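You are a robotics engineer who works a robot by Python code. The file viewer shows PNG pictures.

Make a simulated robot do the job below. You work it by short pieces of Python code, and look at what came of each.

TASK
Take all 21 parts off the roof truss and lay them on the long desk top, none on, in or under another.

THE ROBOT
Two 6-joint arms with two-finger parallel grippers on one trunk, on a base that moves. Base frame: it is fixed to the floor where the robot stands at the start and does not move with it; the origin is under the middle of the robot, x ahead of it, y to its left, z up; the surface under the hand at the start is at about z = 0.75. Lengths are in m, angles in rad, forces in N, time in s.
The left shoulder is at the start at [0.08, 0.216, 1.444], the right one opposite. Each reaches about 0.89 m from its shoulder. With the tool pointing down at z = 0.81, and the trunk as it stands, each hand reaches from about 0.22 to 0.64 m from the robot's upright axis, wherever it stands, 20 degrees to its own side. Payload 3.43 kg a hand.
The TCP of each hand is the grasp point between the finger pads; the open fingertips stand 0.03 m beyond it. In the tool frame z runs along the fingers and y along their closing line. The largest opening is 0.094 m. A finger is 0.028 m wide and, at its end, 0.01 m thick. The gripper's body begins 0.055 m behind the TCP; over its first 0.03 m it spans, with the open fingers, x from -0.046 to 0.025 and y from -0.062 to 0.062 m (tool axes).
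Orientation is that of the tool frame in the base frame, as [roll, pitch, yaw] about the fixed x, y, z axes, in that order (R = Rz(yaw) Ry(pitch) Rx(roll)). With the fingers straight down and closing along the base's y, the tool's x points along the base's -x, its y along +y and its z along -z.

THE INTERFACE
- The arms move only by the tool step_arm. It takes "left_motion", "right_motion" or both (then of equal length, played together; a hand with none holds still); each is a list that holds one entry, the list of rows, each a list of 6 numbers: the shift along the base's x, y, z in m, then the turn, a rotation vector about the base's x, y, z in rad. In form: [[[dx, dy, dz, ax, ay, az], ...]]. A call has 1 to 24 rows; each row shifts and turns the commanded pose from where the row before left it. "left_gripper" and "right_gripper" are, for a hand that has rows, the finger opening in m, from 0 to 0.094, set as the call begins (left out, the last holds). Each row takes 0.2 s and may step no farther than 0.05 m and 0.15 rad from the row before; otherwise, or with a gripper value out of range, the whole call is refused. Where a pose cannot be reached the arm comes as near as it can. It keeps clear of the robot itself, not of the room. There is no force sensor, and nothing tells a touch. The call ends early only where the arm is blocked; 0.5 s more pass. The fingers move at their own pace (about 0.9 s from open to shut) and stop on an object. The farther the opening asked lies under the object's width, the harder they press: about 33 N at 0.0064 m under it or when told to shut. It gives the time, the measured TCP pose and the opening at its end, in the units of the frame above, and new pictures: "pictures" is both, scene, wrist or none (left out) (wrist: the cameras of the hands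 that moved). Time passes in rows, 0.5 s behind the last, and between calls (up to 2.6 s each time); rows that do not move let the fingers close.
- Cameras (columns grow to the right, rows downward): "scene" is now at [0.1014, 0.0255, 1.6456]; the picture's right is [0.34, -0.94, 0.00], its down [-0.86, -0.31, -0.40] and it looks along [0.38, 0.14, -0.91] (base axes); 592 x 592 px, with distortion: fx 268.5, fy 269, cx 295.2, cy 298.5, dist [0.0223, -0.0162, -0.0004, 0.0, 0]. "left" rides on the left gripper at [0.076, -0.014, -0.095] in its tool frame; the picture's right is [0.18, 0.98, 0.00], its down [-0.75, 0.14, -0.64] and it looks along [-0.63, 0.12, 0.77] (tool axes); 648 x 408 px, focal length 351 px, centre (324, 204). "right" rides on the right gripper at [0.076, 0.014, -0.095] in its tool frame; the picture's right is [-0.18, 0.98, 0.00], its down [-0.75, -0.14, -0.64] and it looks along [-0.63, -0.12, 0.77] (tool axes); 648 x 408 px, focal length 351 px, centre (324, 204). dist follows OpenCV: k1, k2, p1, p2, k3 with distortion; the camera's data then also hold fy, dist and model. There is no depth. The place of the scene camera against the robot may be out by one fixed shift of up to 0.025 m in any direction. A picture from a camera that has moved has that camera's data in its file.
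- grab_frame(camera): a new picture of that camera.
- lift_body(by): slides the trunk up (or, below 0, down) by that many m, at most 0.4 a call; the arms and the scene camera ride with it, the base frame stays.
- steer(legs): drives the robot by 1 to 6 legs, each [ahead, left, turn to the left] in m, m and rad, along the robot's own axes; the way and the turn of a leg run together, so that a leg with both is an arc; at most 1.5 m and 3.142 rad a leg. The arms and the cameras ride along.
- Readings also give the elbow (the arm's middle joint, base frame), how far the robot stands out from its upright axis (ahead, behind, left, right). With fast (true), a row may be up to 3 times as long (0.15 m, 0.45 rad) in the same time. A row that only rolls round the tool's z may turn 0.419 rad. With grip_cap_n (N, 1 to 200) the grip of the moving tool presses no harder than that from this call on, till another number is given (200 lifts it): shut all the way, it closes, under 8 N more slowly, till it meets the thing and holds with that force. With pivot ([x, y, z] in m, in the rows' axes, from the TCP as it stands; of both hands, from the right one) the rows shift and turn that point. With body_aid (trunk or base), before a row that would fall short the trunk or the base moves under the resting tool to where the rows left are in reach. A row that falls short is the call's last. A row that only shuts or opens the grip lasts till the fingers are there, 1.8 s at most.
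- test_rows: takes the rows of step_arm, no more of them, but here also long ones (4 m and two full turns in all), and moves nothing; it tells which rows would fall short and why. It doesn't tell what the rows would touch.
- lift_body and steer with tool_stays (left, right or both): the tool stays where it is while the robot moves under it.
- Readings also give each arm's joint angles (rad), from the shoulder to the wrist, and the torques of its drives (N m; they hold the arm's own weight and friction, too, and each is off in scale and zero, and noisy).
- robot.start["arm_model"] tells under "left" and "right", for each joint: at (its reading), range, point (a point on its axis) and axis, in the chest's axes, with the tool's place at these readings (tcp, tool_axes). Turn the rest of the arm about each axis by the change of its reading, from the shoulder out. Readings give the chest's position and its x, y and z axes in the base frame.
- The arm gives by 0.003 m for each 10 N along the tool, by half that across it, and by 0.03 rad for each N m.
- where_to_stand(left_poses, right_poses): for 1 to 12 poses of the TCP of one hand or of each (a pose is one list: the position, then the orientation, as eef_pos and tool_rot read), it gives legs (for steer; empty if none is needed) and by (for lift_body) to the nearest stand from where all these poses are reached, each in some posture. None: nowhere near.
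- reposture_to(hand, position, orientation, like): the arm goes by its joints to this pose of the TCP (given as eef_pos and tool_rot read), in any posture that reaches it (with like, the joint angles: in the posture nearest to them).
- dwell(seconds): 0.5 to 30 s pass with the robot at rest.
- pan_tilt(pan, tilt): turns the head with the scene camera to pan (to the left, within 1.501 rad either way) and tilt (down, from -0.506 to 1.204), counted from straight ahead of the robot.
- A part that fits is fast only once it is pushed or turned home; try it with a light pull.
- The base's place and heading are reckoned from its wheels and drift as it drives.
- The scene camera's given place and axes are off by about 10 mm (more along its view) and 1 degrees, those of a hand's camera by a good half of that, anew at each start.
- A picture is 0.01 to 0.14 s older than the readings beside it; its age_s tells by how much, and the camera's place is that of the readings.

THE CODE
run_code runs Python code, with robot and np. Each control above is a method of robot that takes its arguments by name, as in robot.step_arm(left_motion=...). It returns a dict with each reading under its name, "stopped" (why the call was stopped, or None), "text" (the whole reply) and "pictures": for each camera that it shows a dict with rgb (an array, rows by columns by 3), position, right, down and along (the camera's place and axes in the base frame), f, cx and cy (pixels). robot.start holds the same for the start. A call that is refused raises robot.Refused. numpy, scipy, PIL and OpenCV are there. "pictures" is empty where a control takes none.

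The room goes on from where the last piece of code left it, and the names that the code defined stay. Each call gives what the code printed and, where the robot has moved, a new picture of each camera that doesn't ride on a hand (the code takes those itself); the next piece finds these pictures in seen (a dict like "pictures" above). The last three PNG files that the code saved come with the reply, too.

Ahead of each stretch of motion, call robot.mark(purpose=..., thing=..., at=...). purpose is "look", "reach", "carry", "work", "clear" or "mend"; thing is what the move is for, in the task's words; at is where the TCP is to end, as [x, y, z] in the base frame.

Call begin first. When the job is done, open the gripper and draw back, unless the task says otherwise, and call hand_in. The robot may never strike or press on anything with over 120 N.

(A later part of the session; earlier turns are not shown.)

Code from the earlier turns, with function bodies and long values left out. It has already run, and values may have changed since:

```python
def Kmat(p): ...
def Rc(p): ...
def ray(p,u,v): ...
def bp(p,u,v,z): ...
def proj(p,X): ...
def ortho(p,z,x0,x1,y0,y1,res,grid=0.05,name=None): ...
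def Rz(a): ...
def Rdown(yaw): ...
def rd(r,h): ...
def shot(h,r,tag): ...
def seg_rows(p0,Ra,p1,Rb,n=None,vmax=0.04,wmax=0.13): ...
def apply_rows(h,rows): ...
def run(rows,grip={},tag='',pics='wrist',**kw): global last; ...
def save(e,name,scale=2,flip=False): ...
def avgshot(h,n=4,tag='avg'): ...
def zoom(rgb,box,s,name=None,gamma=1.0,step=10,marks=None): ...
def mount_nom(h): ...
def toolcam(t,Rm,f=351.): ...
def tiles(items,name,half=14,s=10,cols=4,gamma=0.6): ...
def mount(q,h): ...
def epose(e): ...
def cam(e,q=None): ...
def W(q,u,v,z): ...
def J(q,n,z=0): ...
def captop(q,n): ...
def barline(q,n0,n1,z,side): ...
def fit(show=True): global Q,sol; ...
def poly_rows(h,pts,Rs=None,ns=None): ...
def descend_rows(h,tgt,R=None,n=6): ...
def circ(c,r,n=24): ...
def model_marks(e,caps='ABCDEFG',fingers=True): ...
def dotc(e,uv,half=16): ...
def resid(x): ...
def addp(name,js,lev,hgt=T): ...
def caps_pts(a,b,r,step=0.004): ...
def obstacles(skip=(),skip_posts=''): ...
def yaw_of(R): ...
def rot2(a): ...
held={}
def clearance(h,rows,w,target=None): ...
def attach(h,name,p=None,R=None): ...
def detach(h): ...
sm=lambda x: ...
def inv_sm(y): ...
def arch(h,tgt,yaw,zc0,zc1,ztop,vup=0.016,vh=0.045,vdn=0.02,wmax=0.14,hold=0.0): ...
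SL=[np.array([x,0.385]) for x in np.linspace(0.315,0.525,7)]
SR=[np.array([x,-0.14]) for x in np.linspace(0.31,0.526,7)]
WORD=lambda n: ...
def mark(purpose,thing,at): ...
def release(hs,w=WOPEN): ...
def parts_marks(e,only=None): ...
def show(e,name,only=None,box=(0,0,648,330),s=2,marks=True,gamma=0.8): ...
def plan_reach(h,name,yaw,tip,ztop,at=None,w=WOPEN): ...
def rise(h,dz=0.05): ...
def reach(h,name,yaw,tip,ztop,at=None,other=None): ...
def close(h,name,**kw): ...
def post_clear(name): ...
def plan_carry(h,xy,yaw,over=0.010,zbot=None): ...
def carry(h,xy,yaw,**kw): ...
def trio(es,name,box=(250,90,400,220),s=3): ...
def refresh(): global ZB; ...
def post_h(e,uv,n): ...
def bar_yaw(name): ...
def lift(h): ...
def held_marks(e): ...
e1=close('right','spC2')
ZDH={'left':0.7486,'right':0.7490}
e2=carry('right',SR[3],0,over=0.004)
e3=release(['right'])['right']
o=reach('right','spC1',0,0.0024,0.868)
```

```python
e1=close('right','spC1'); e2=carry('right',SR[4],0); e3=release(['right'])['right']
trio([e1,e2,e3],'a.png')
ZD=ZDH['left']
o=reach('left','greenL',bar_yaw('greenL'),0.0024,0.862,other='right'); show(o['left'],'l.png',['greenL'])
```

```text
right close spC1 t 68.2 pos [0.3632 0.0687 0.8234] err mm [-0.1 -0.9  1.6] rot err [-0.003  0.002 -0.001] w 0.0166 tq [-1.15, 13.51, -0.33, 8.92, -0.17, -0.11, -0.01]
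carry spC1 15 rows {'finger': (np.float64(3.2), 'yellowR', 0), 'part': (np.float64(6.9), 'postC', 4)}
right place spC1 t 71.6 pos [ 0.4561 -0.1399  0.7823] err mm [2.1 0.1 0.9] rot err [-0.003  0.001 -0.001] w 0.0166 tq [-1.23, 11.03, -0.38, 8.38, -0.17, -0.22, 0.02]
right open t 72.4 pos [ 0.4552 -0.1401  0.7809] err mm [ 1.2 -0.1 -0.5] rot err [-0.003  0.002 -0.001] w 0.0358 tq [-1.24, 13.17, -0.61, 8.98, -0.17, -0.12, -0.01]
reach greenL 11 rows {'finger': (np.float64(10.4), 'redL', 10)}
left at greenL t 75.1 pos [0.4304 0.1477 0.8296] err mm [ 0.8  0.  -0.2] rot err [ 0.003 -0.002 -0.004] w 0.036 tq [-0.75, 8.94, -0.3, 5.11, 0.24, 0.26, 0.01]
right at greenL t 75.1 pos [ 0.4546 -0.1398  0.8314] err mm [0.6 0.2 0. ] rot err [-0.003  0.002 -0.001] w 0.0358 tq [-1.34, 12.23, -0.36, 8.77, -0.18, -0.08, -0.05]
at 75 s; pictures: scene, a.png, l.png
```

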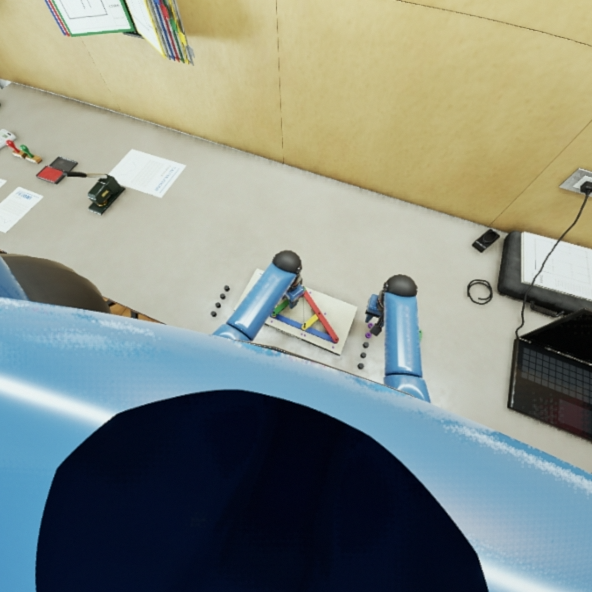

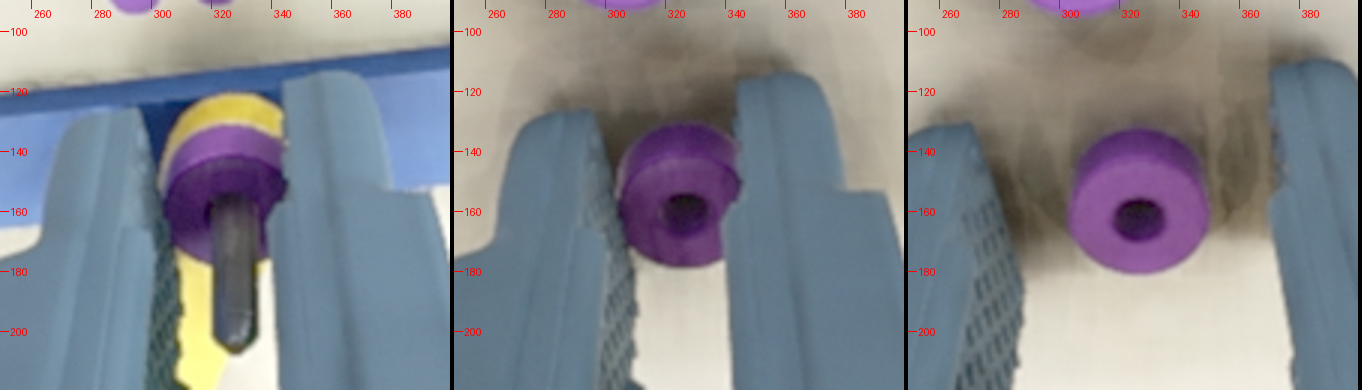

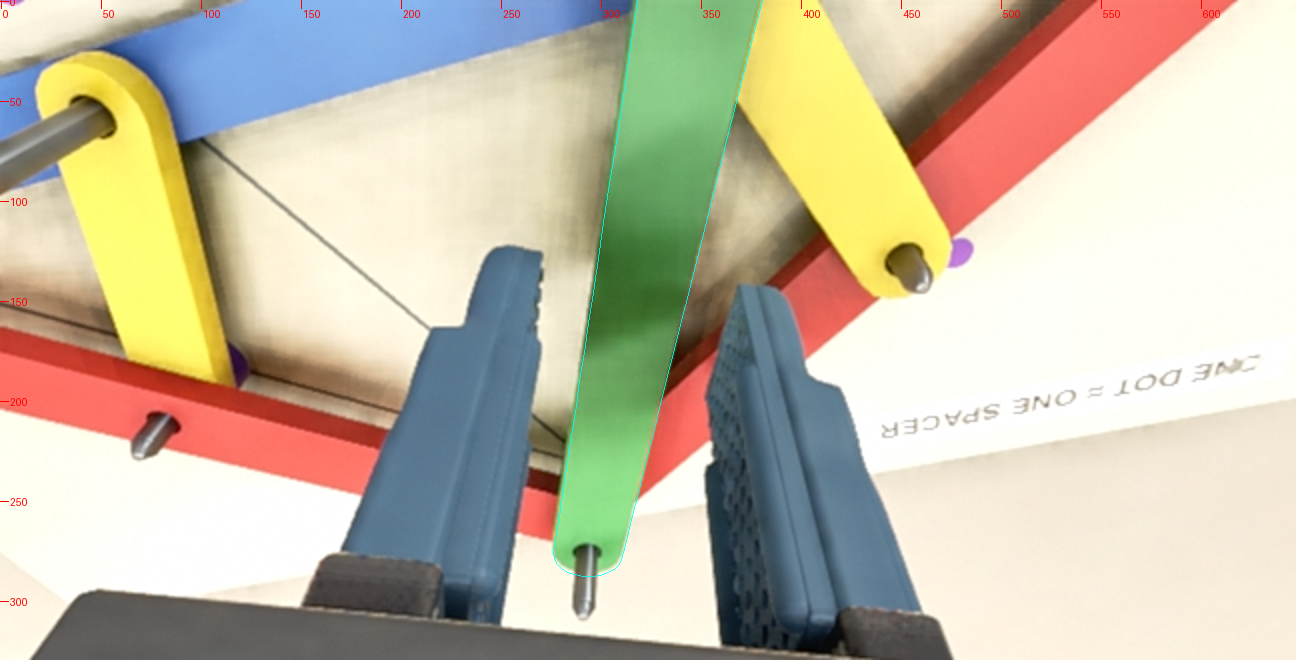

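```python
def plan_carry(h,xy,yaw,over=0.010,zbot=None,vup=0.011):
    hp=held[h]; name=hp['name']; tgt=np.r_[xy,ZDH[h]-hp['dz']]
    zc0=post_clear(name)+0.006-hp['dz']; ztop=zc0+over if zbot is None else max(zc0+over,zbot-hp['dz'])
    rows=arch(h,tgt,yaw,zc0,tgt[2]+0.028,ztop,vup=vup,vdn=0.02)
    cl=clearance(h,rows,0.017); print('carry',name,len(rows),'rows',cl); assert len(rows)<=24 and cl['part'][0]>4 and cl['finger'][0]>1.2
    return rows,tgt
e1=close('left','greenL'); e2=carry('left',np.array([0.40,0.545]),0); e3=release(['left'])['left']
trio([e1,e2,e3],'a.png',box=(200,0,420,320),s=2)
o=reach('left','yellowL',bar_yaw('yellowL'),0.0024,0.860); show(o['left'],'l.png',['yellowL'])
```

```text
left close greenL t 75.8 pos [0.4304 0.1477 0.8293] err mm [ 0.8  0.  -0.5] rot err [ 0.003 -0.002 -0.004] w 0.0166 tq [-0.98, 9.83, -0.3, 4.92, 0.15, 0.13, 0.04]
carry greenL 20 rows {'finger': (np.float64(11.3), 'redL', 0), 'part': (np.float64(7.8), 'postF', 4)}
left place greenL t 80.2 pos [0.4017 0.5461 0.7824] err mm [1.7 1.1 1.4] rot err [-0.004  0.    -0.004] w 0.0166 tq [-0.55, 15.15, -0.71, 3.68, 0.02, 0.17, 0.01]
left open t 80.7 pos [0.4005 0.5437 0.7815] err mm [ 0.5 -1.3  0.5] rot err [-0.004  0.    -0.002] w 0.0356 tq [-1.26, 15.33, -0.01, 4.08, 0.18, 0.23, 0.05]
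reach yellowL 15 rows {'finger': (np.float64(5.6), 'redL', 14)}
left at yellowL t 84.1 pos [0.4031 0.191  0.822 ] err mm [ 0.7 -0.1  0.2] rot err [ 0.001 -0.004 -0.   ] w 0.0356 tq [-0.34, 7.74, 0.04, 5.22, 0.23, 0.17, -0.03]
at 84 s; pictures: scene, a.png, l.png
```

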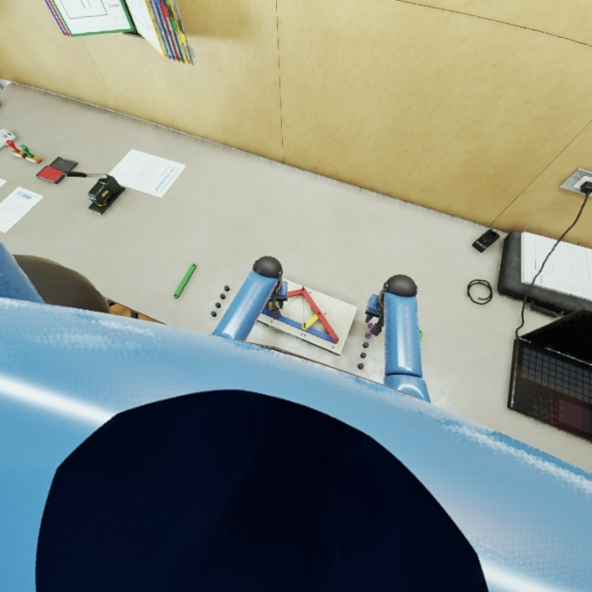

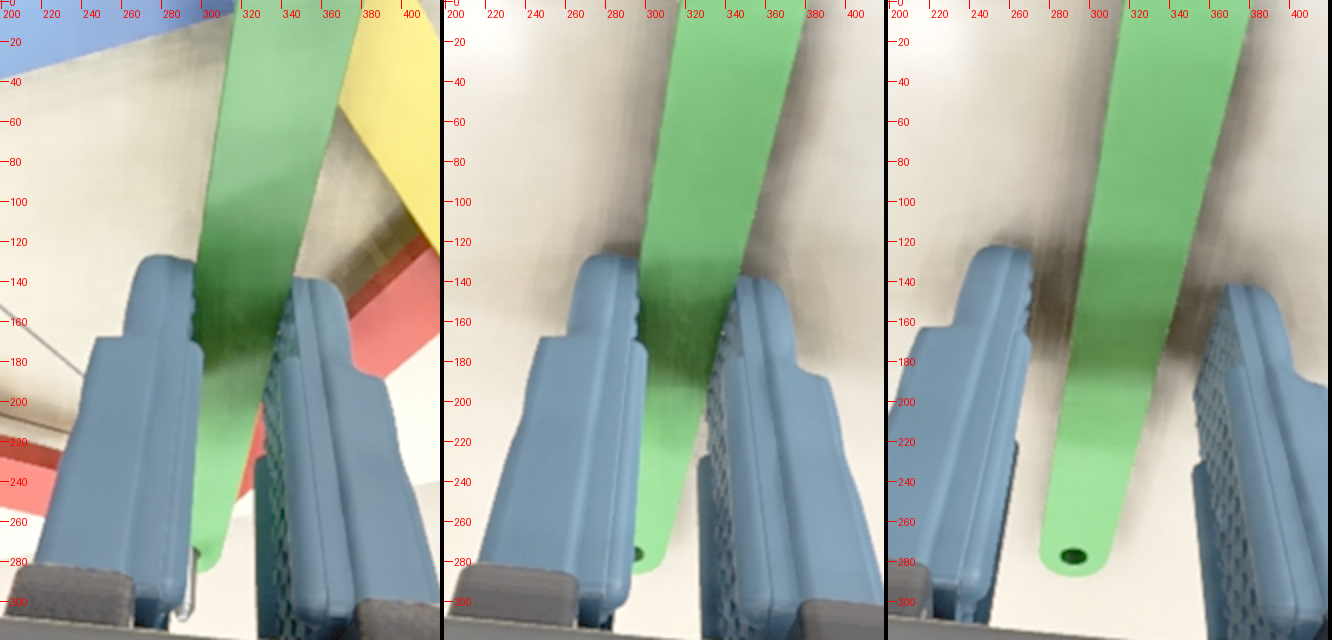

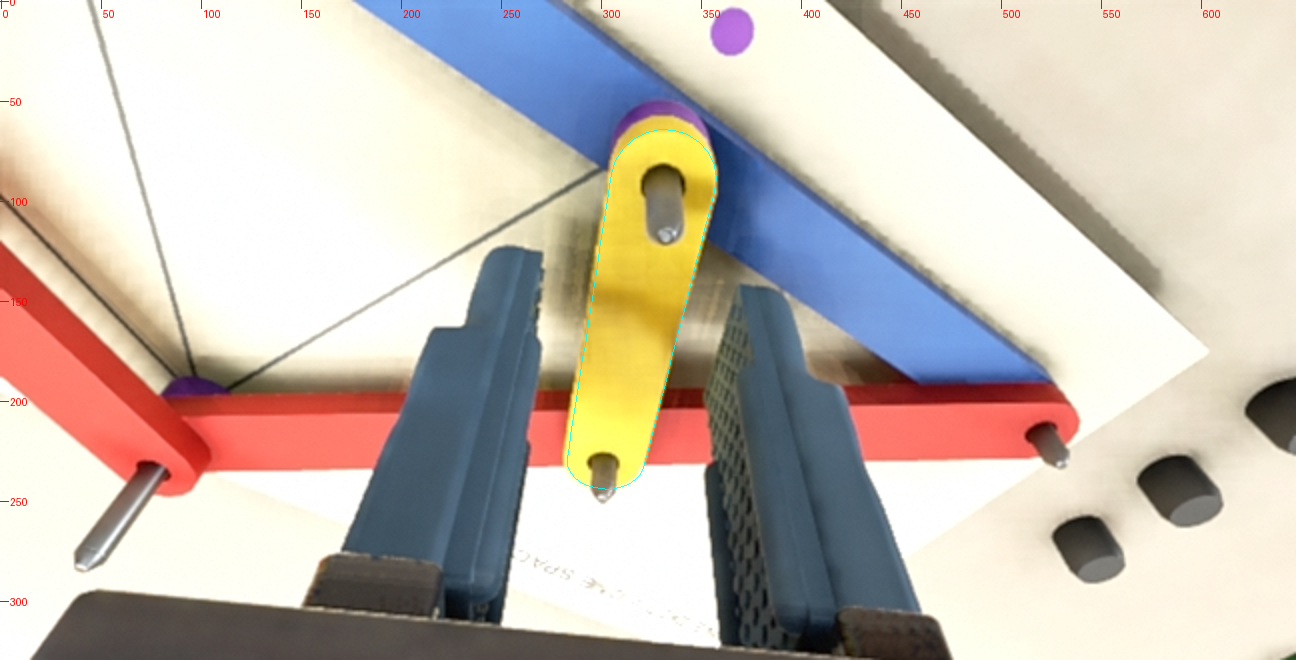

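```python
e1=close('left','yellowL'); e2=carry('left',np.array([0.39,0.495]),0); e3=release(['left'])['left']
trio([e1,e2,e3],'a.png',box=(200,0,420,320),s=2)
o=reach('left','spB',0,0.0026,0.860); show(o['left'],'l.png',['spB'])
```

```text
left close yellowL t 85.2 pos [0.4033 0.191  0.8218] err mm [ 0.9 -0.1  0. ] rot err [ 0.    -0.003 -0.001] w 0.0169 tq [-1.1, 7.92, -0.29, 4.98, 0.18, 0.12, 0.01]
carry yellowL 17 rows {'finger': (np.float64(7.5), 'redL', 0), 'part': (np.float64(7.2), 'postB', 4)}
left place yellowL t 89.0 pos [0.3904 0.494  0.7809] err mm [ 0.4 -1.  -0.1] rot err [ 0.002 -0.    -0.002] w 0.0169 tq [-1.17, 11.5, -0.14, 4.19, 0.17, 0.14, 0.07]
left open t 90.0 pos [0.3891 0.4948 0.7801] err mm [-0.9 -0.2 -0.9] rot err [ 0.002 -0.    -0.002] w 0.0358 tq [-1.18, 13.38, -0.57, 4.77, 0.15, 0.15, 0.05]
reach spB 16 rows {'finger': (np.float64(2.6), 'blue', 15)}
left at spB t 93.5 pos [0.3718 0.1789 0.815 ] err mm [ 0.3 -0.5  1. ] rot err [ 0.002 -0.    -0.002] w 0.0358 tq [-0.71, 6.18, -0.36, 4.63, 0.13, 0.24, 0.01]
at 94 s; pictures: scene, a.png, l.png
```

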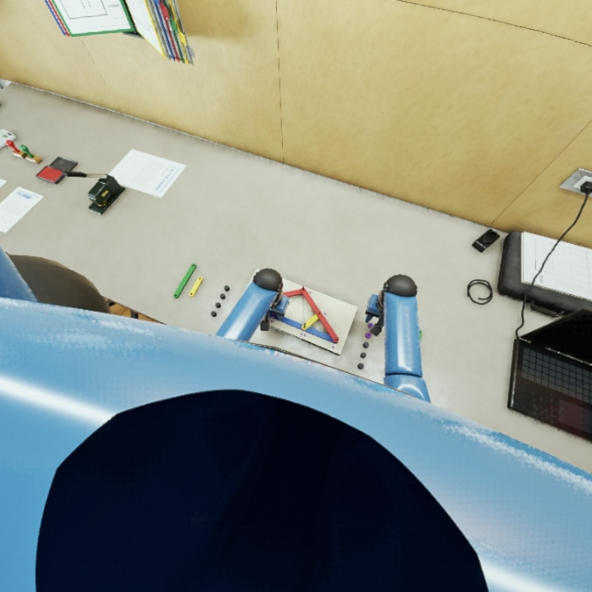

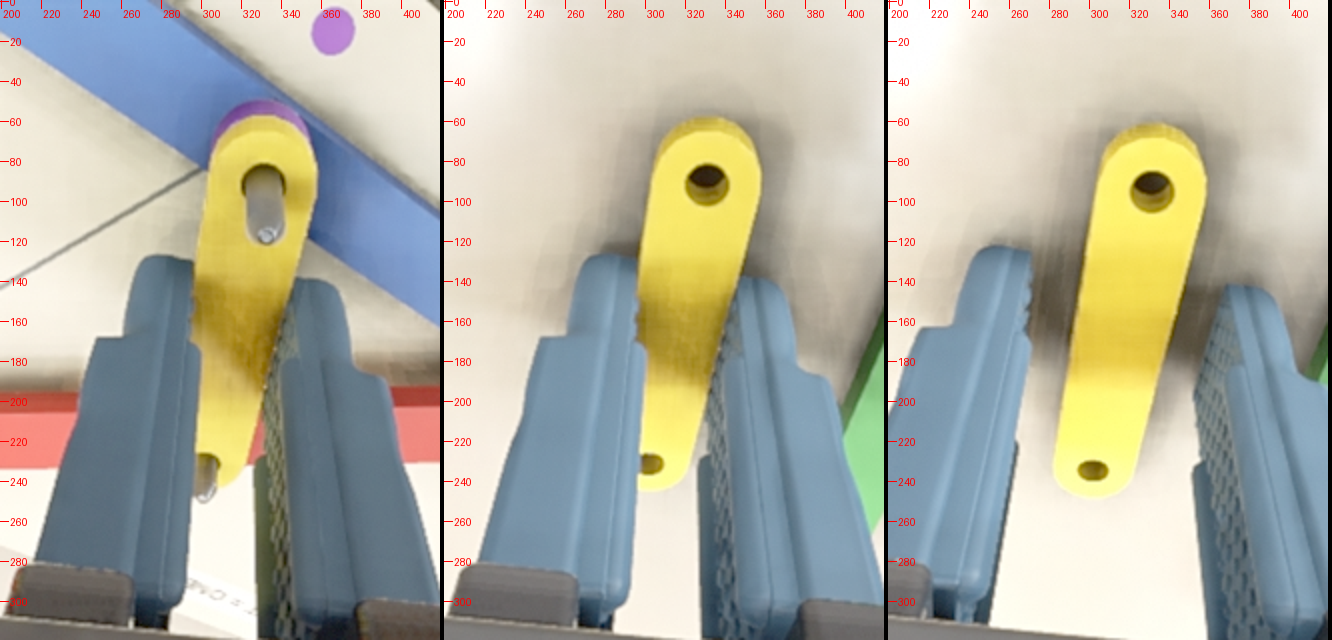

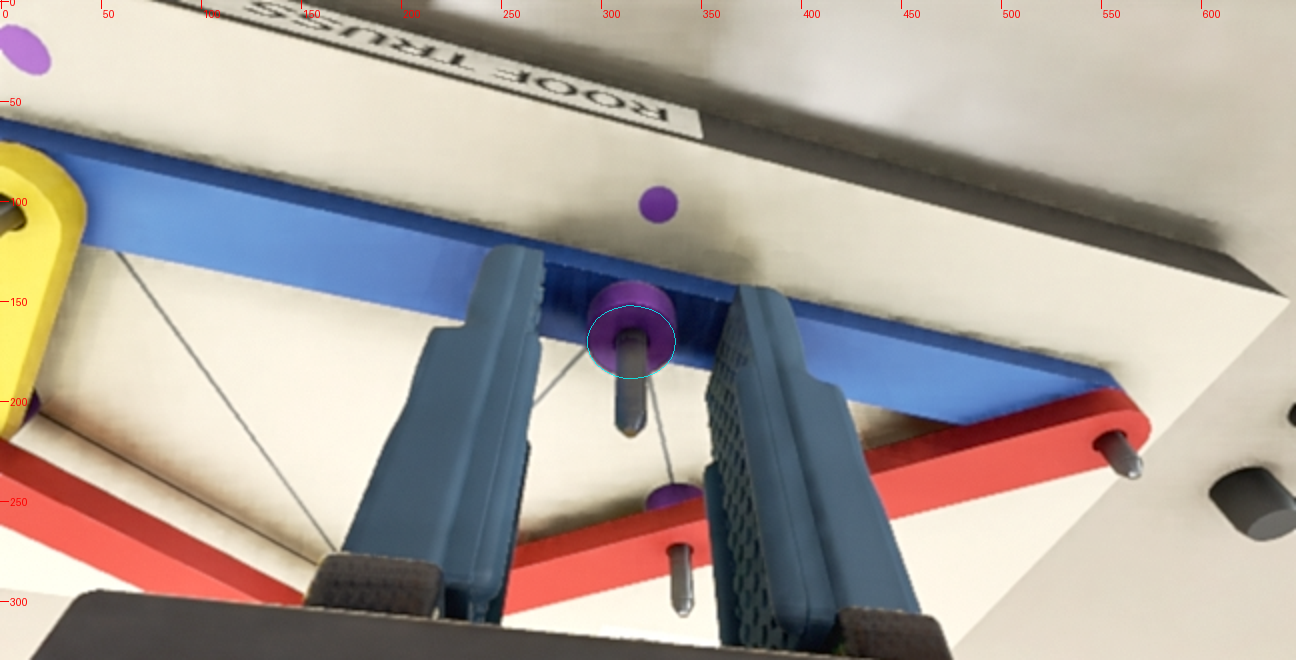

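```python
ZDH={'left':0.7490,'right':0.7493}
e1=close('left','spB'); e2=carry('left',SL[4],0); e3=release(['left'])['left']
trio([e1,e2,e3],'a.png')
o=reach('right','redR',bar_yaw('redR'),0.0022,0.856,other='left'); show(o['right'],'r.png',['redR'])
```

```text
left close spB t 94.3 pos [0.3719 0.179  0.8147] err mm [ 0.4 -0.4  0.7] rot err [ 0.002 -0.    -0.002] w 0.017 tq [-0.74, 6.22, -0.34, 5.04, 0.18, 0.12, 0.04]
carry spB 15 rows {'finger': (np.float64(3.3), 'blue', 0), 'part': (np.float64(7.7), 'postB', 5)}
left place spB t 97.6 pos [0.4548 0.3854 0.7818] err mm [-0.2  0.4  0.2] rot err [ 0.004 -0.001 -0.002] w 0.017 tq [-1.03, 11.01, -0.52, 3.9, 0.13, 0.07, 0.03]
left open t 98.4 pos [0.4556 0.3852 0.7796] err mm [ 0.6  0.2 -2. ] rot err [ 0.004 -0.001 -0.002] w 0.0358 tq [-0.8, 12.74, -0.08, 5.32, 0.14, 0.14, 0.04]
reach redR 13 rows {'finger': (np.float64(2.2), 'yellowR', 12)}
right at redR t 101.4 pos [0.4236 0.0389 0.8231] err mm [2.2 0.9 1.5] rot err [0.001 0.003 0.001] w 0.0358 tq [-1.0, 14.19, -0.69, 9.4, -0.22, -0.22, -0.01]
left at redR t 101.4 pos [0.4543 0.3847 0.8317] err mm [-0.7 -0.3  0.1] rot err [ 0.004 -0.001 -0.002] w 0.0358 tq [-1.33, 12.36, -0.35, 4.81, 0.13, 0.16, 0.07]
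at 101 s; pictures: scene, a.png, r.png
```

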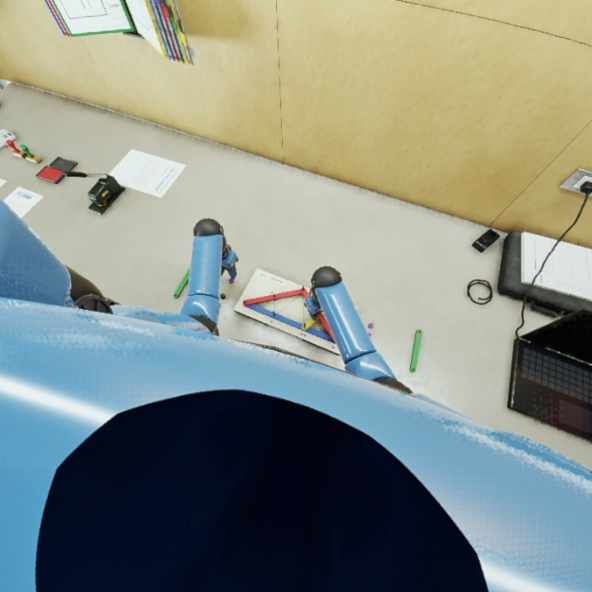

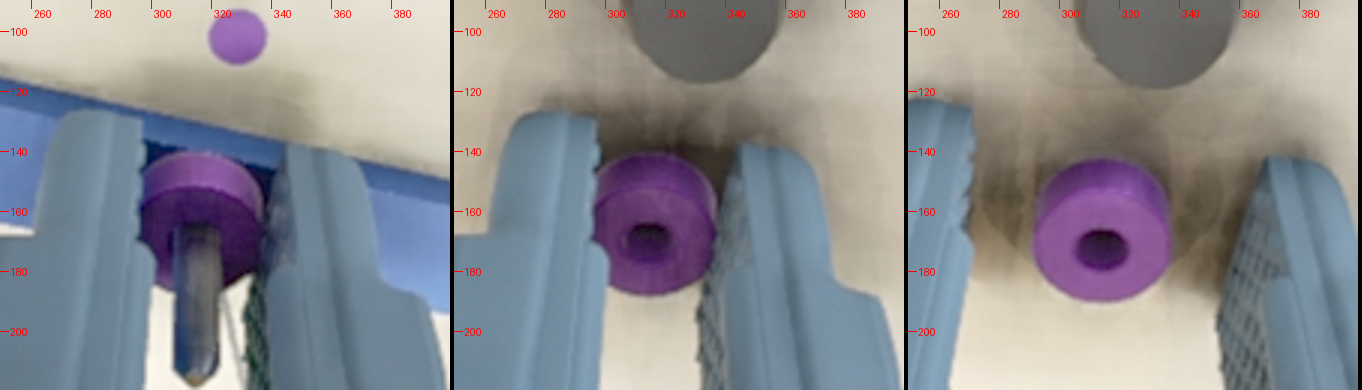

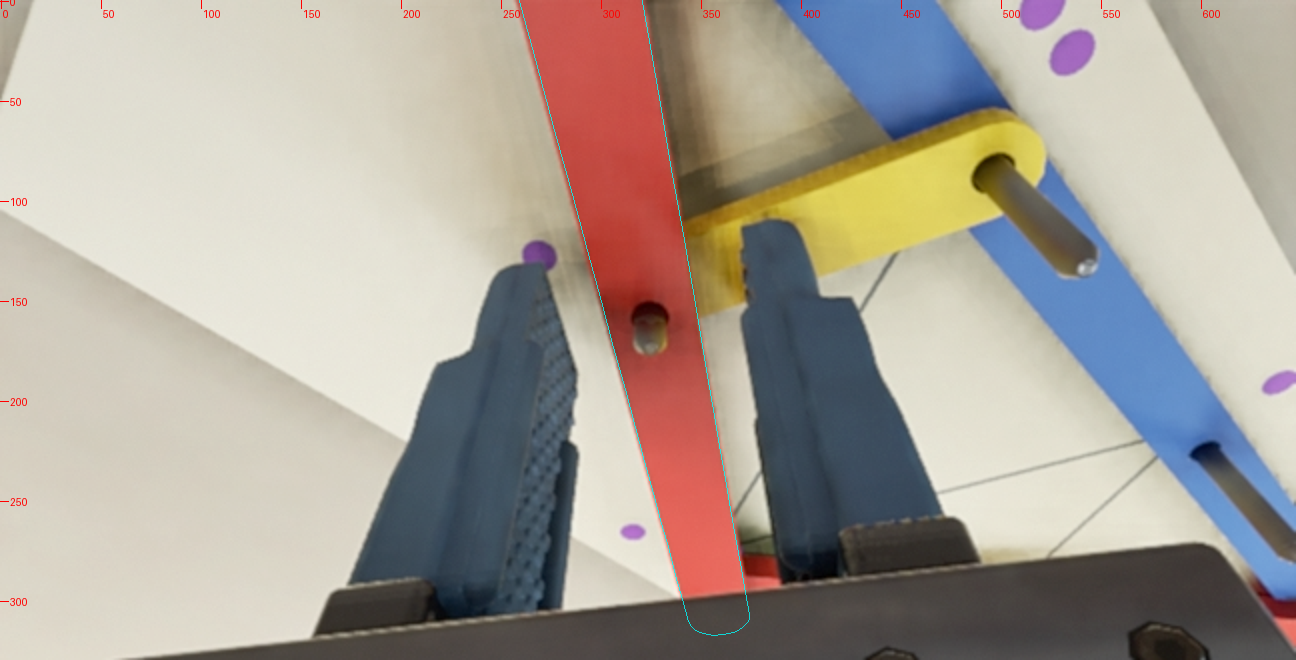

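```python
e1=close('right','redR'); e2=lift('right')
zoom(e1['p']['rgb'],(0,0,648,330),2,'a.png',0.8,50,held_marks(e1)); zoom(e2['p']['rgb'],(0,0,648,330),2,'r.png',0.8,50,held_marks(e2))
```

```text
right close redR t 102.4 pos [0.4236 0.039  0.8229] err mm [2.2 1.  1.3] rot err [0.001 0.003 0.001] w 0.0171 tq [-1.18, 14.86, -0.73, 9.08, -0.22, -0.11, 0.0]
right lift redR t 104.4 pos [0.4225 0.0394 0.8655] err mm [1.1 1.4 1.4] rot err [0.001 0.003 0.001] w 0.0171 tq [-1.37, 15.85, -0.59, 9.45, -0.25, -0.18, 0.01]
at 104 s; pictures: scene, a.png, r.png
```

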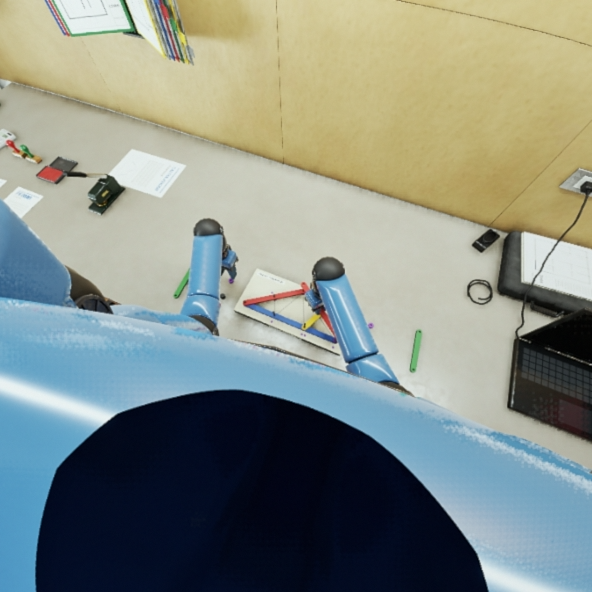

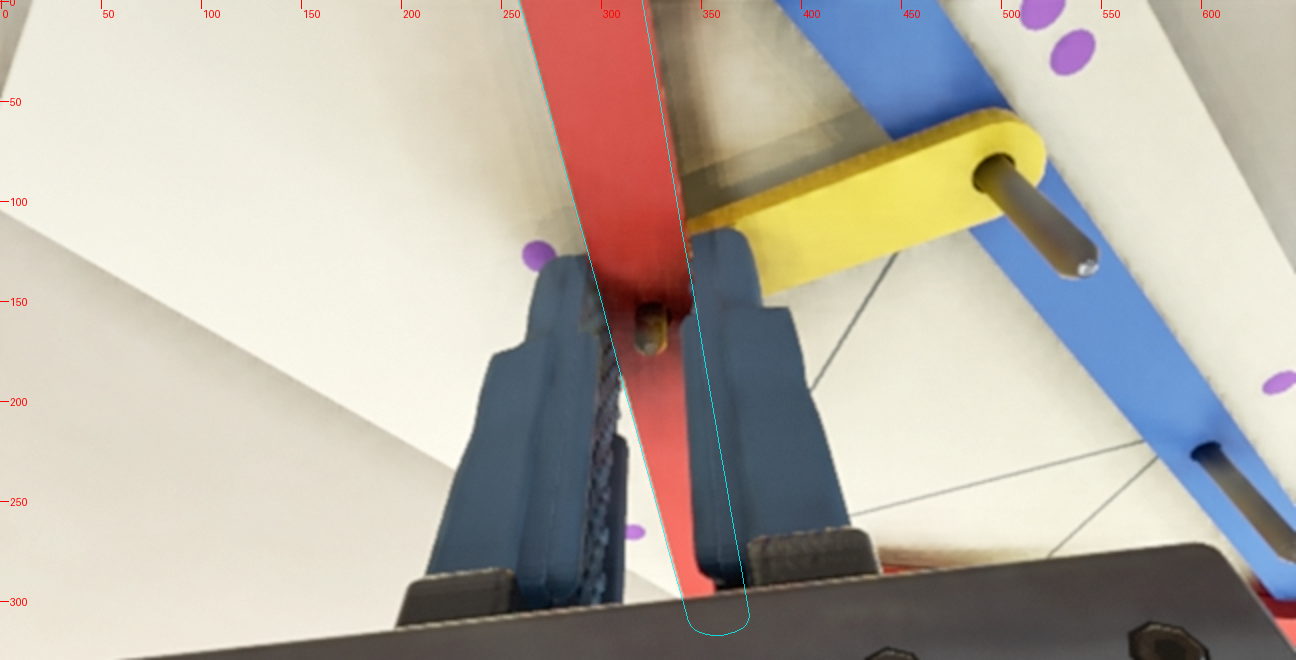

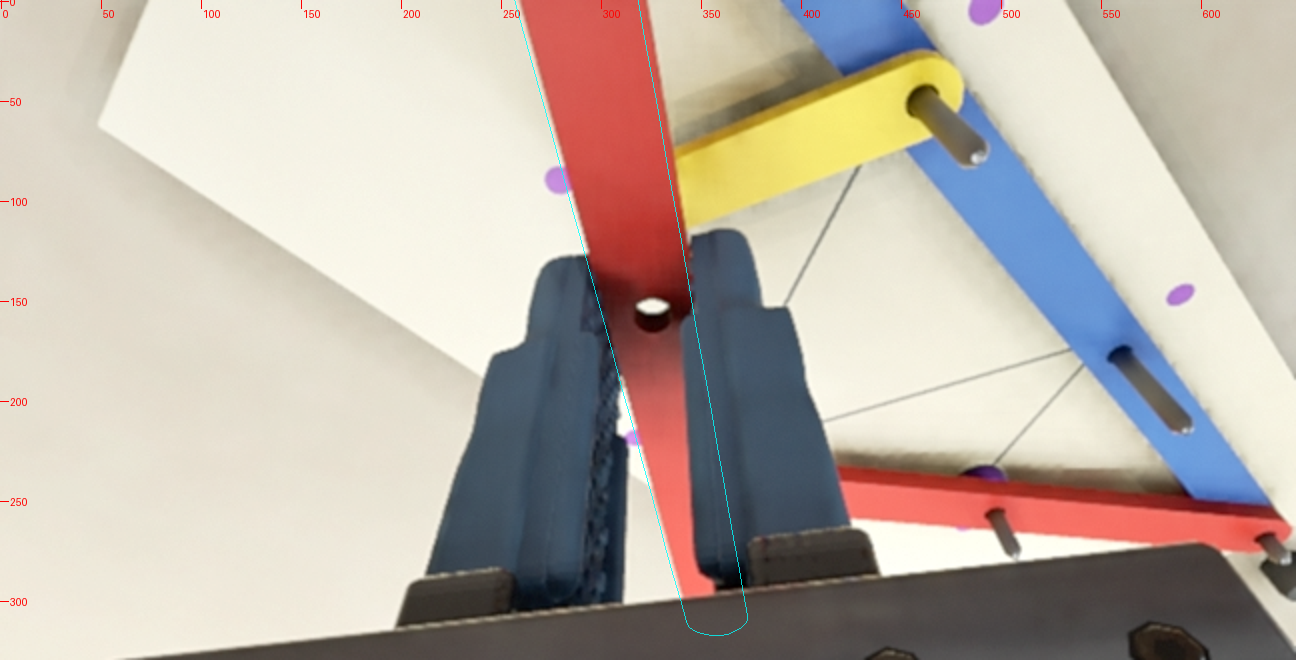

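```python
held['right']['dz']-=0.0006
e2=carry('right',np.array([0.43,-0.25]),0,over=0.008); e3=release(['right'])['right']
trio([e2,e3],'a.png',box=(150,0,450,320),s=2)
o=reach('right','spD',0,0.0022,0.852); show(o['right'],'r.png',['spD'])
```

```text
carry redR 13 rows {'finger': (np.float64(22.3), 'greenR', 12), 'part': (np.float64(7.9), 'postF', 0)}
right place redR t 107.3 pos [ 0.4317 -0.25    0.7841] err mm [1.7 0.  2. ] rot err [-0.005  0.002  0.004] w 0.0171 tq [-1.28, 10.82, -0.68, 9.38, -0.18, -0.12, 0.01]
right open t 108.1 pos [ 0.4315 -0.2501  0.7839] err mm [ 1.5 -0.1  1.8] rot err [-0.005  0.002  0.004] w 0.0361 tq [-1.51, 10.89, -0.5, 8.76, -0.21, -0.12, 0.03]
reach spD 12 rows {'finger': (np.float64(2.2), 'blue', 11)}
right at spD t 110.9 pos [ 0.3564 -0.0394  0.815 ] err mm [0.9 0.5 1.4] rot err [0.003 0.001 0.004] w 0.0361 tq [-0.93, 9.15, -0.39, 9.04, -0.2, -0.08, -0.03]
at 111 s; pictures: scene, a.png, r.png
```

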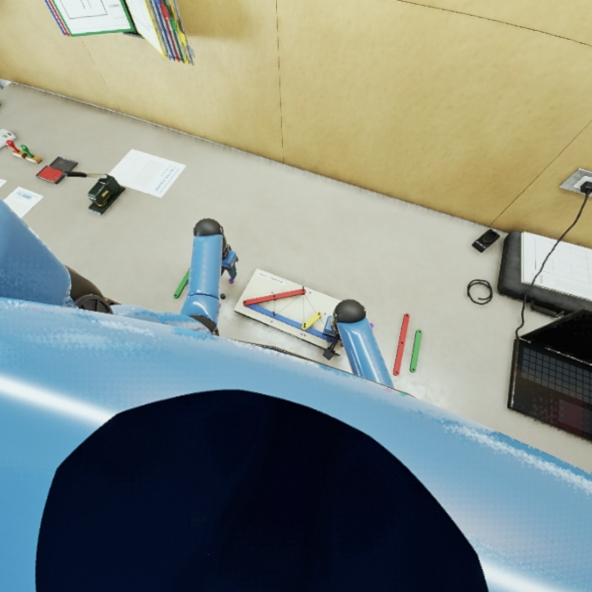

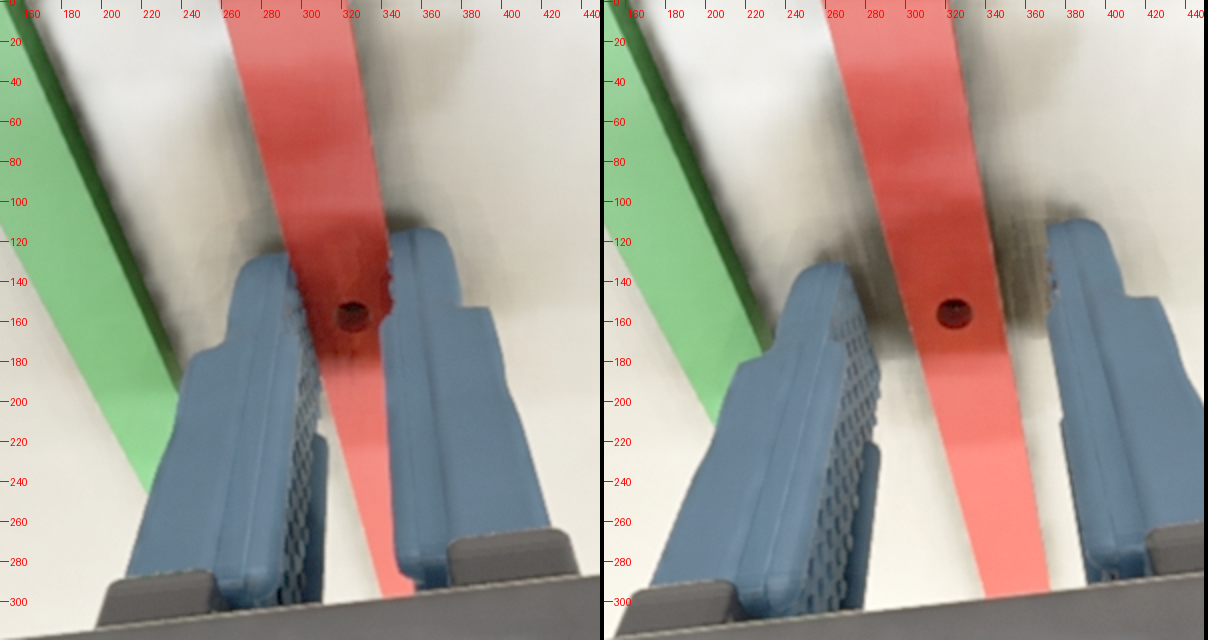

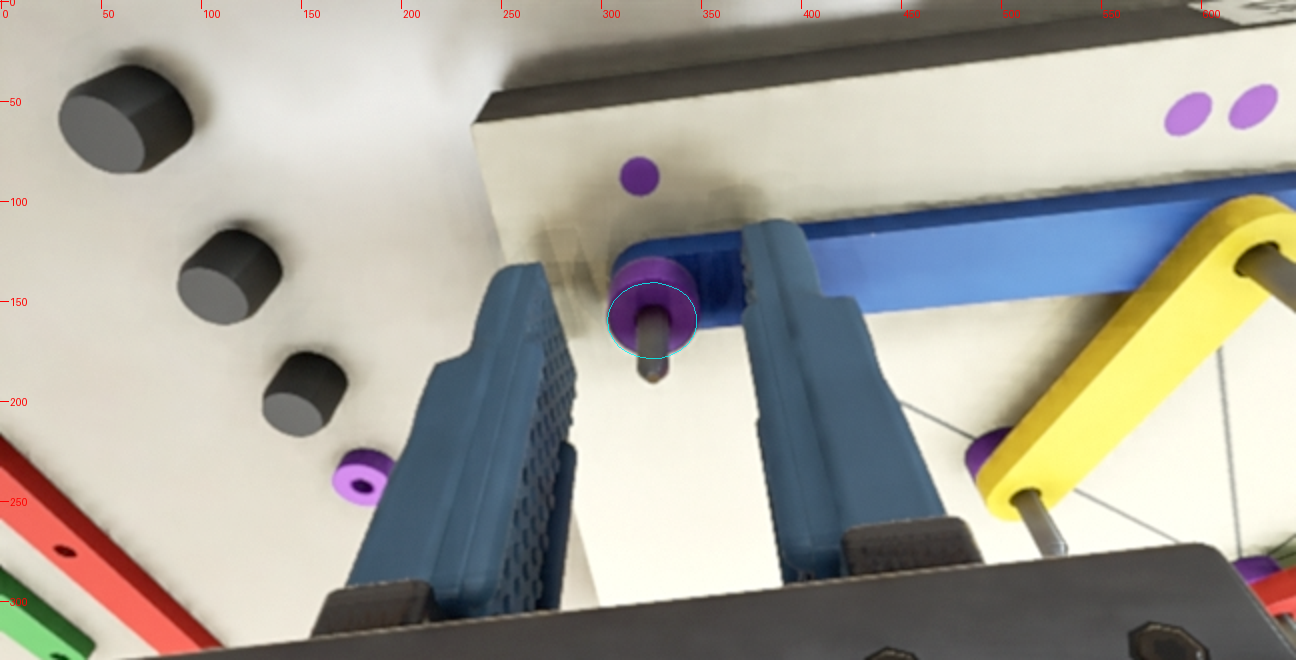

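```python
e1=close('right','spD'); e2=carry('right',SR[5],0); e3=release(['right'])['right']
trio([e1,e2,e3],'a.png')
o=reach('right','yellowR',bar_yaw('yellowR'),0.0020,0.866); show(o['right'],'r.png',['yellowR'])
```

```text
right close spD t 111.6 pos [ 0.3566 -0.0394  0.8148] err mm [1.1 0.5 1.2] rot err [0.003 0.001 0.004] w 0.0168 tq [-1.29, 8.94, -0.26, 9.09, -0.2, -0.11, -0.04]
carry spD 12 rows {'finger': (np.float64(3.0), 'blue', 0), 'part': (np.float64(7.8), 'postD', 4)}
right place spD t 114.4 pos [ 0.4911 -0.1414  0.7821] err mm [ 1.1 -1.4  0.6] rot err [0.003 0.001 0.004] w 0.0168 tq [-0.96, 14.37, -0.7, 8.47, -0.17, -0.09, -0.04]
right open t 115.1 pos [ 0.4897 -0.1394  0.7821] err mm [-0.3  0.6  0.6] rot err [0.003 0.001 0.004] w 0.0357 tq [-1.25, 14.67, -0.42, 8.9, -0.18, -0.1, -0.03]
reach yellowR 11 rows {'finger': (np.float64(2.0), 'blue', 10)}
right at yellowR t 117.7 pos [0.3921 0.0539 0.8149] err mm [-0.1  0.2  1.5] rot err [-0.003  0.     0.002] w 0.0357 tq [-0.87, 14.07, -0.28, 9.56, -0.14, -0.06, -0.05]
at 118 s; pictures: scene, a.png, r.png
```

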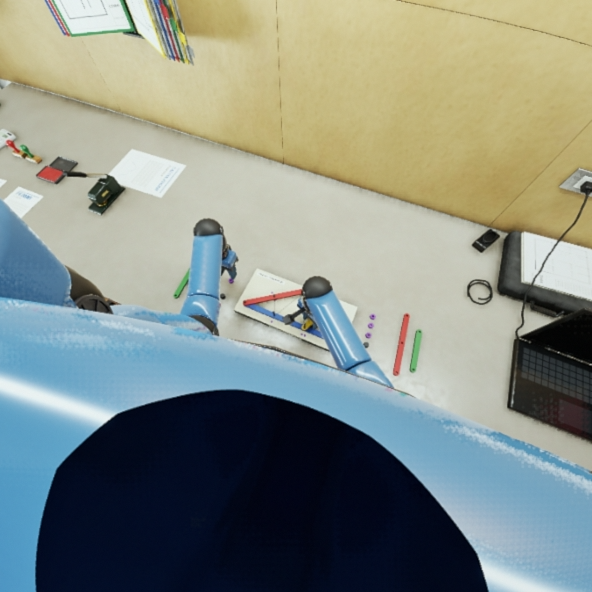

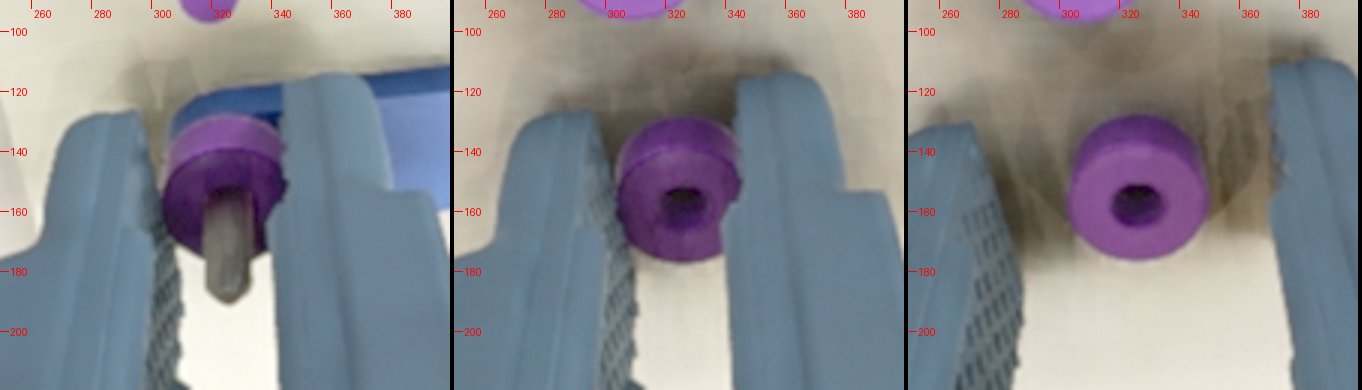

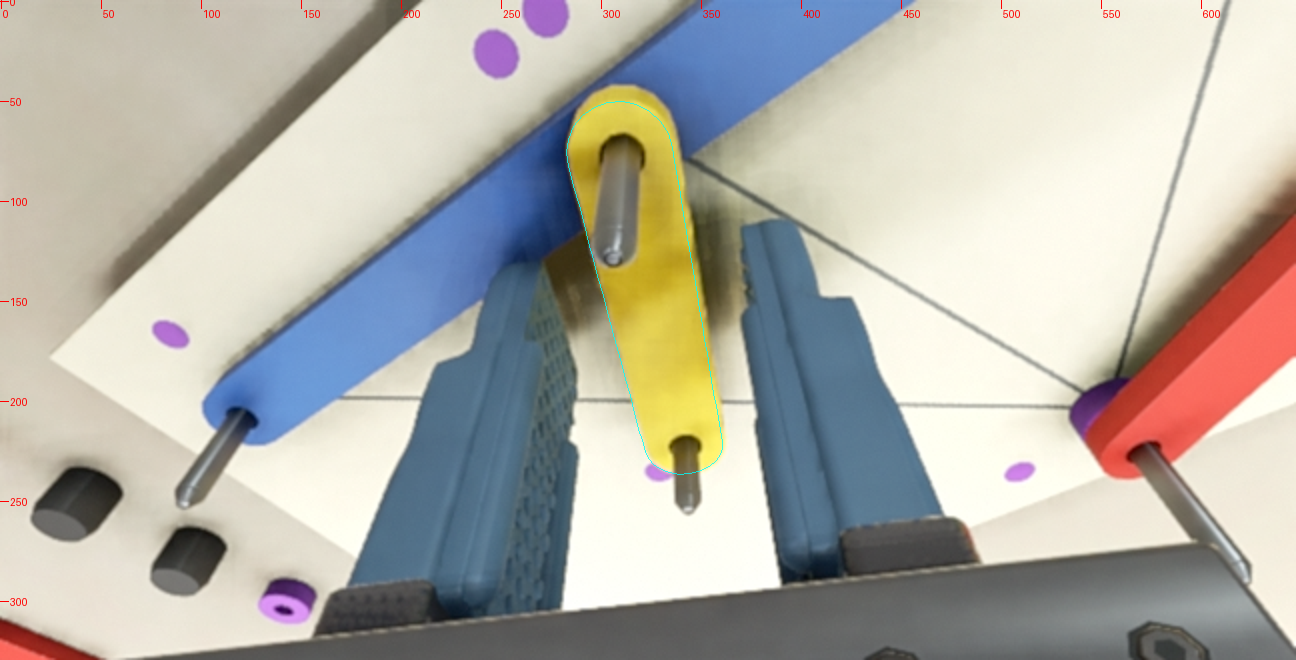

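```python
e1=close('right','yellowR'); e2=carry('right',np.array([0.41,-0.20]),0,vup=0.010); e3=release(['right'])['right']
trio([e1,e2,e3],'a.png',box=(200,0,420,320),s=2)
o=reach('right','spG',0,0.0016,0.850); show(o['right'],'r.png',['spG'])
```

```text
right close yellowR t 118.5 pos [0.3928 0.0538 0.8151] err mm [0.6 0.1 1.7] rot err [-0.003  0.     0.002] w 0.0165 tq [-1.21, 13.92, -0.86, 9.12, -0.21, -0.09, 0.04]
carry yellowR 18 rows {'finger': (np.float64(2.5), 'blue', 0), 'part': (np.float64(8.4), 'postC', 6)}
right place yellowR t 122.6 pos [ 0.4113 -0.2003  0.7829] err mm [ 1.3 -0.3  1.6] rot err [-0.006 -0.003 -0.001] w 0.0165 tq [-1.18, 10.06, -0.38, 8.77, -0.24, -0.06, 0.07]
right open t 123.3 pos [ 0.4108 -0.1998  0.7826] err mm [0.8 0.2 1.3] rot err [0.003 0.001 0.001] w 0.036 tq [-1.59, 9.8, -0.83, 8.68, -0.18, -0.13, 0.0]
reach spG 13 rows {'finger': (np.float64(1.6), 'board', 12)}
right at spG t 126.3 pos [0.4214 0.0376 0.8069] err mm [ 0.2 -0.2  1.9] rot err [0.003 0.001 0.001] w 0.036 tq [-0.8, 15.27, -0.51, 8.63, -0.21, -0.15, -0.05]
at 126 s; pictures: scene, a.png, r.png
```

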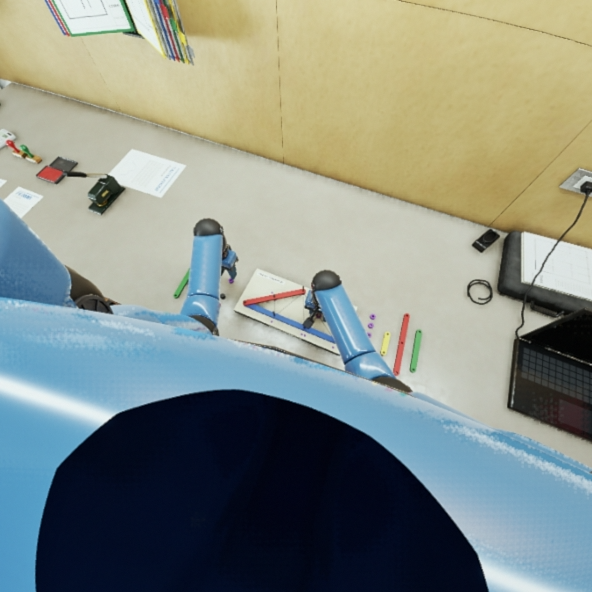

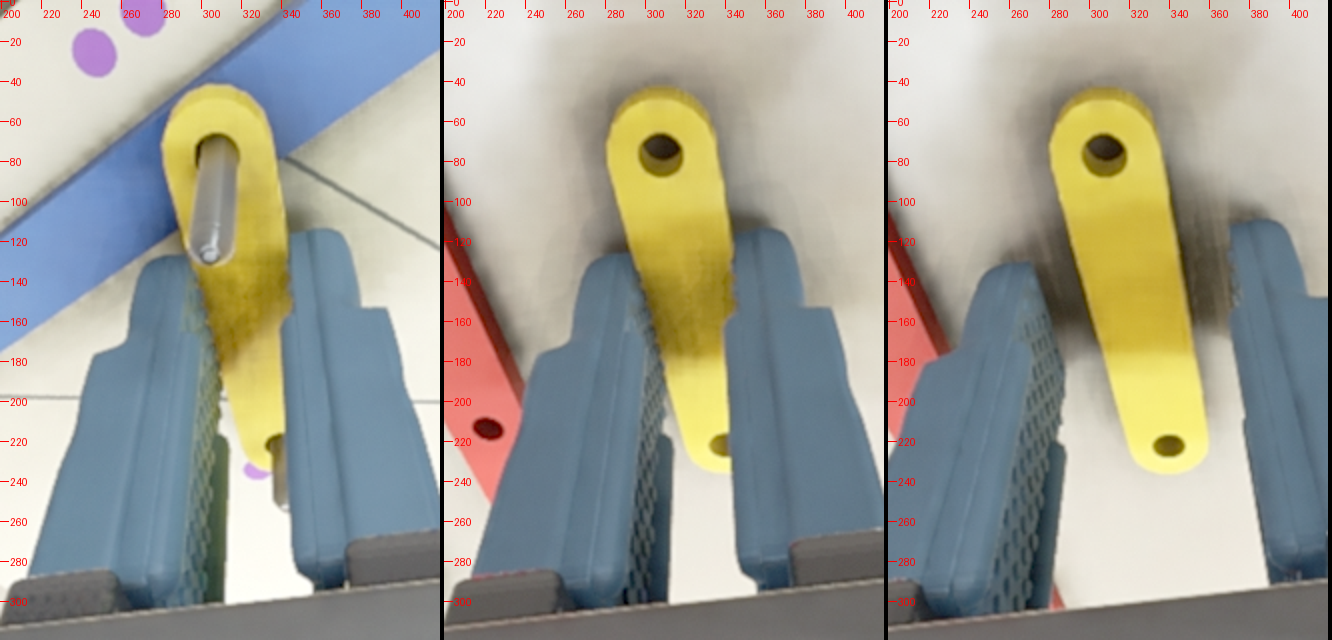

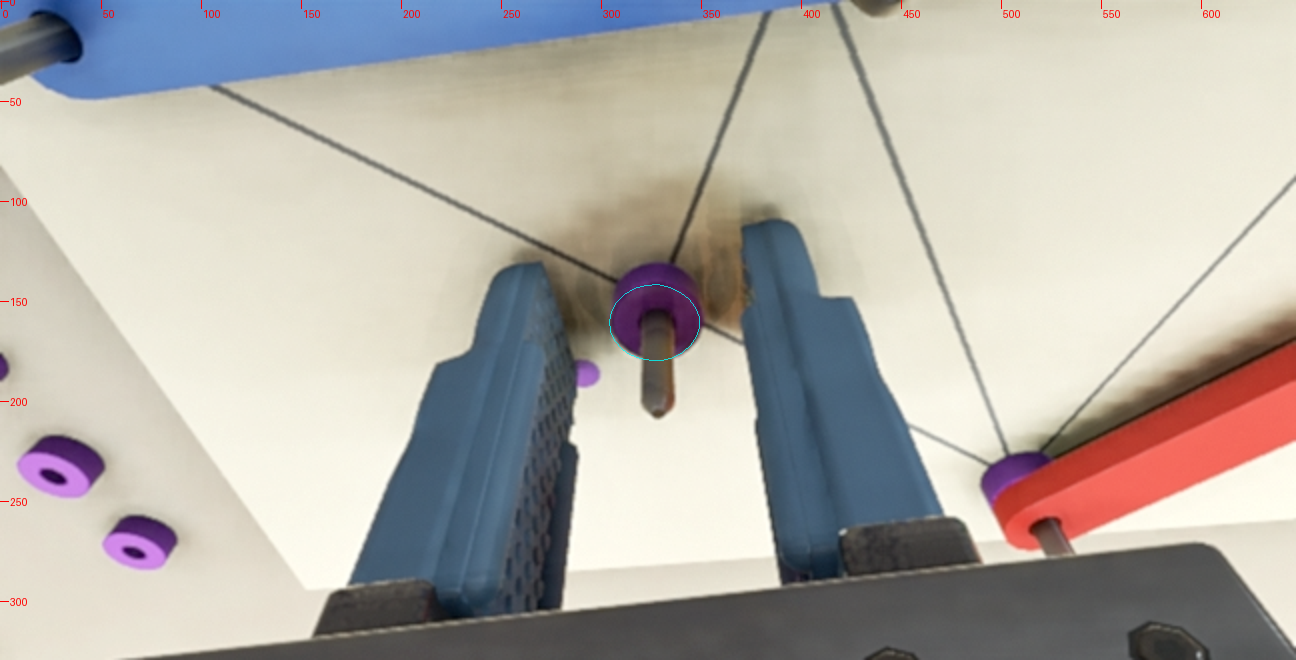

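```python
e1=close('right','spG'); e2=carry('right',SR[6],0); e3=release(['right'])['right']
trio([e1,e2,e3],'a.png')
def rise(h,dz=0.05):
    if h=='right': dz=0.10
    return [[0,0,dz*k,0,0,0] for k in np.diff(sm(np.linspace(0,1,7)))]
o=reach('left','redL',bar_yaw('redL'),0.0024,0.852,other='right'); show(o['left'],'l.png',['redL']); show(o['right'],'r.png',marks=False)
```

```text
right close spG t 127.2 pos [0.4216 0.0376 0.8067] err mm [ 0.4 -0.2  1.7] rot err [0.003 0.001 0.001] w 0.0169 tq [-1.17, 15.45, -0.47, 8.86, -0.21, -0.12, 0.0]
carry spG 15 rows {'finger': (np.float64(2.2), 'board', 0), 'part': (np.float64(6.0), 'postG', 5)}
right place spG t 130.6 pos [ 0.5286 -0.1407  0.7825] err mm [ 2.6 -0.7  1.6] rot err [0.001 0.001 0.001] w 0.0169 tq [-1.01, 16.99, -0.56, 8.96, -0.16, -0.07, 0.05]
right open t 131.1 pos [ 0.5286 -0.1406  0.7825] err mm [ 2.6 -0.6  1.6] rot err [0.001 0.001 0.001] w 0.0357 tq [-1.23, 17.74, -0.48, 8.41, -0.23, -0.08, 0.0]
reach redL 15 rows {'finger': (np.float64(9.2), 'spE', 14)}
left at redL t 134.5 pos [0.4342 0.2013 0.8141] err mm [ 0.7 -1.1  0.3] rot err [-0.     0.002  0.004] w 0.0358 tq [-1.18, 9.71, -0.28, 5.12, 0.19, 0.21, 0.1]
right at redL t 134.5 pos [ 0.5272 -0.1403  0.8828] err mm [ 1.2 -0.3  1.9] rot err [0.001 0.001 0.001] w 0.0357 tq [-1.06, 16.42, -0.52, 9.44, -0.23, -0.1, -0.04]
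at 134 s; pictures: scene, a.png, l.png, r.png
```

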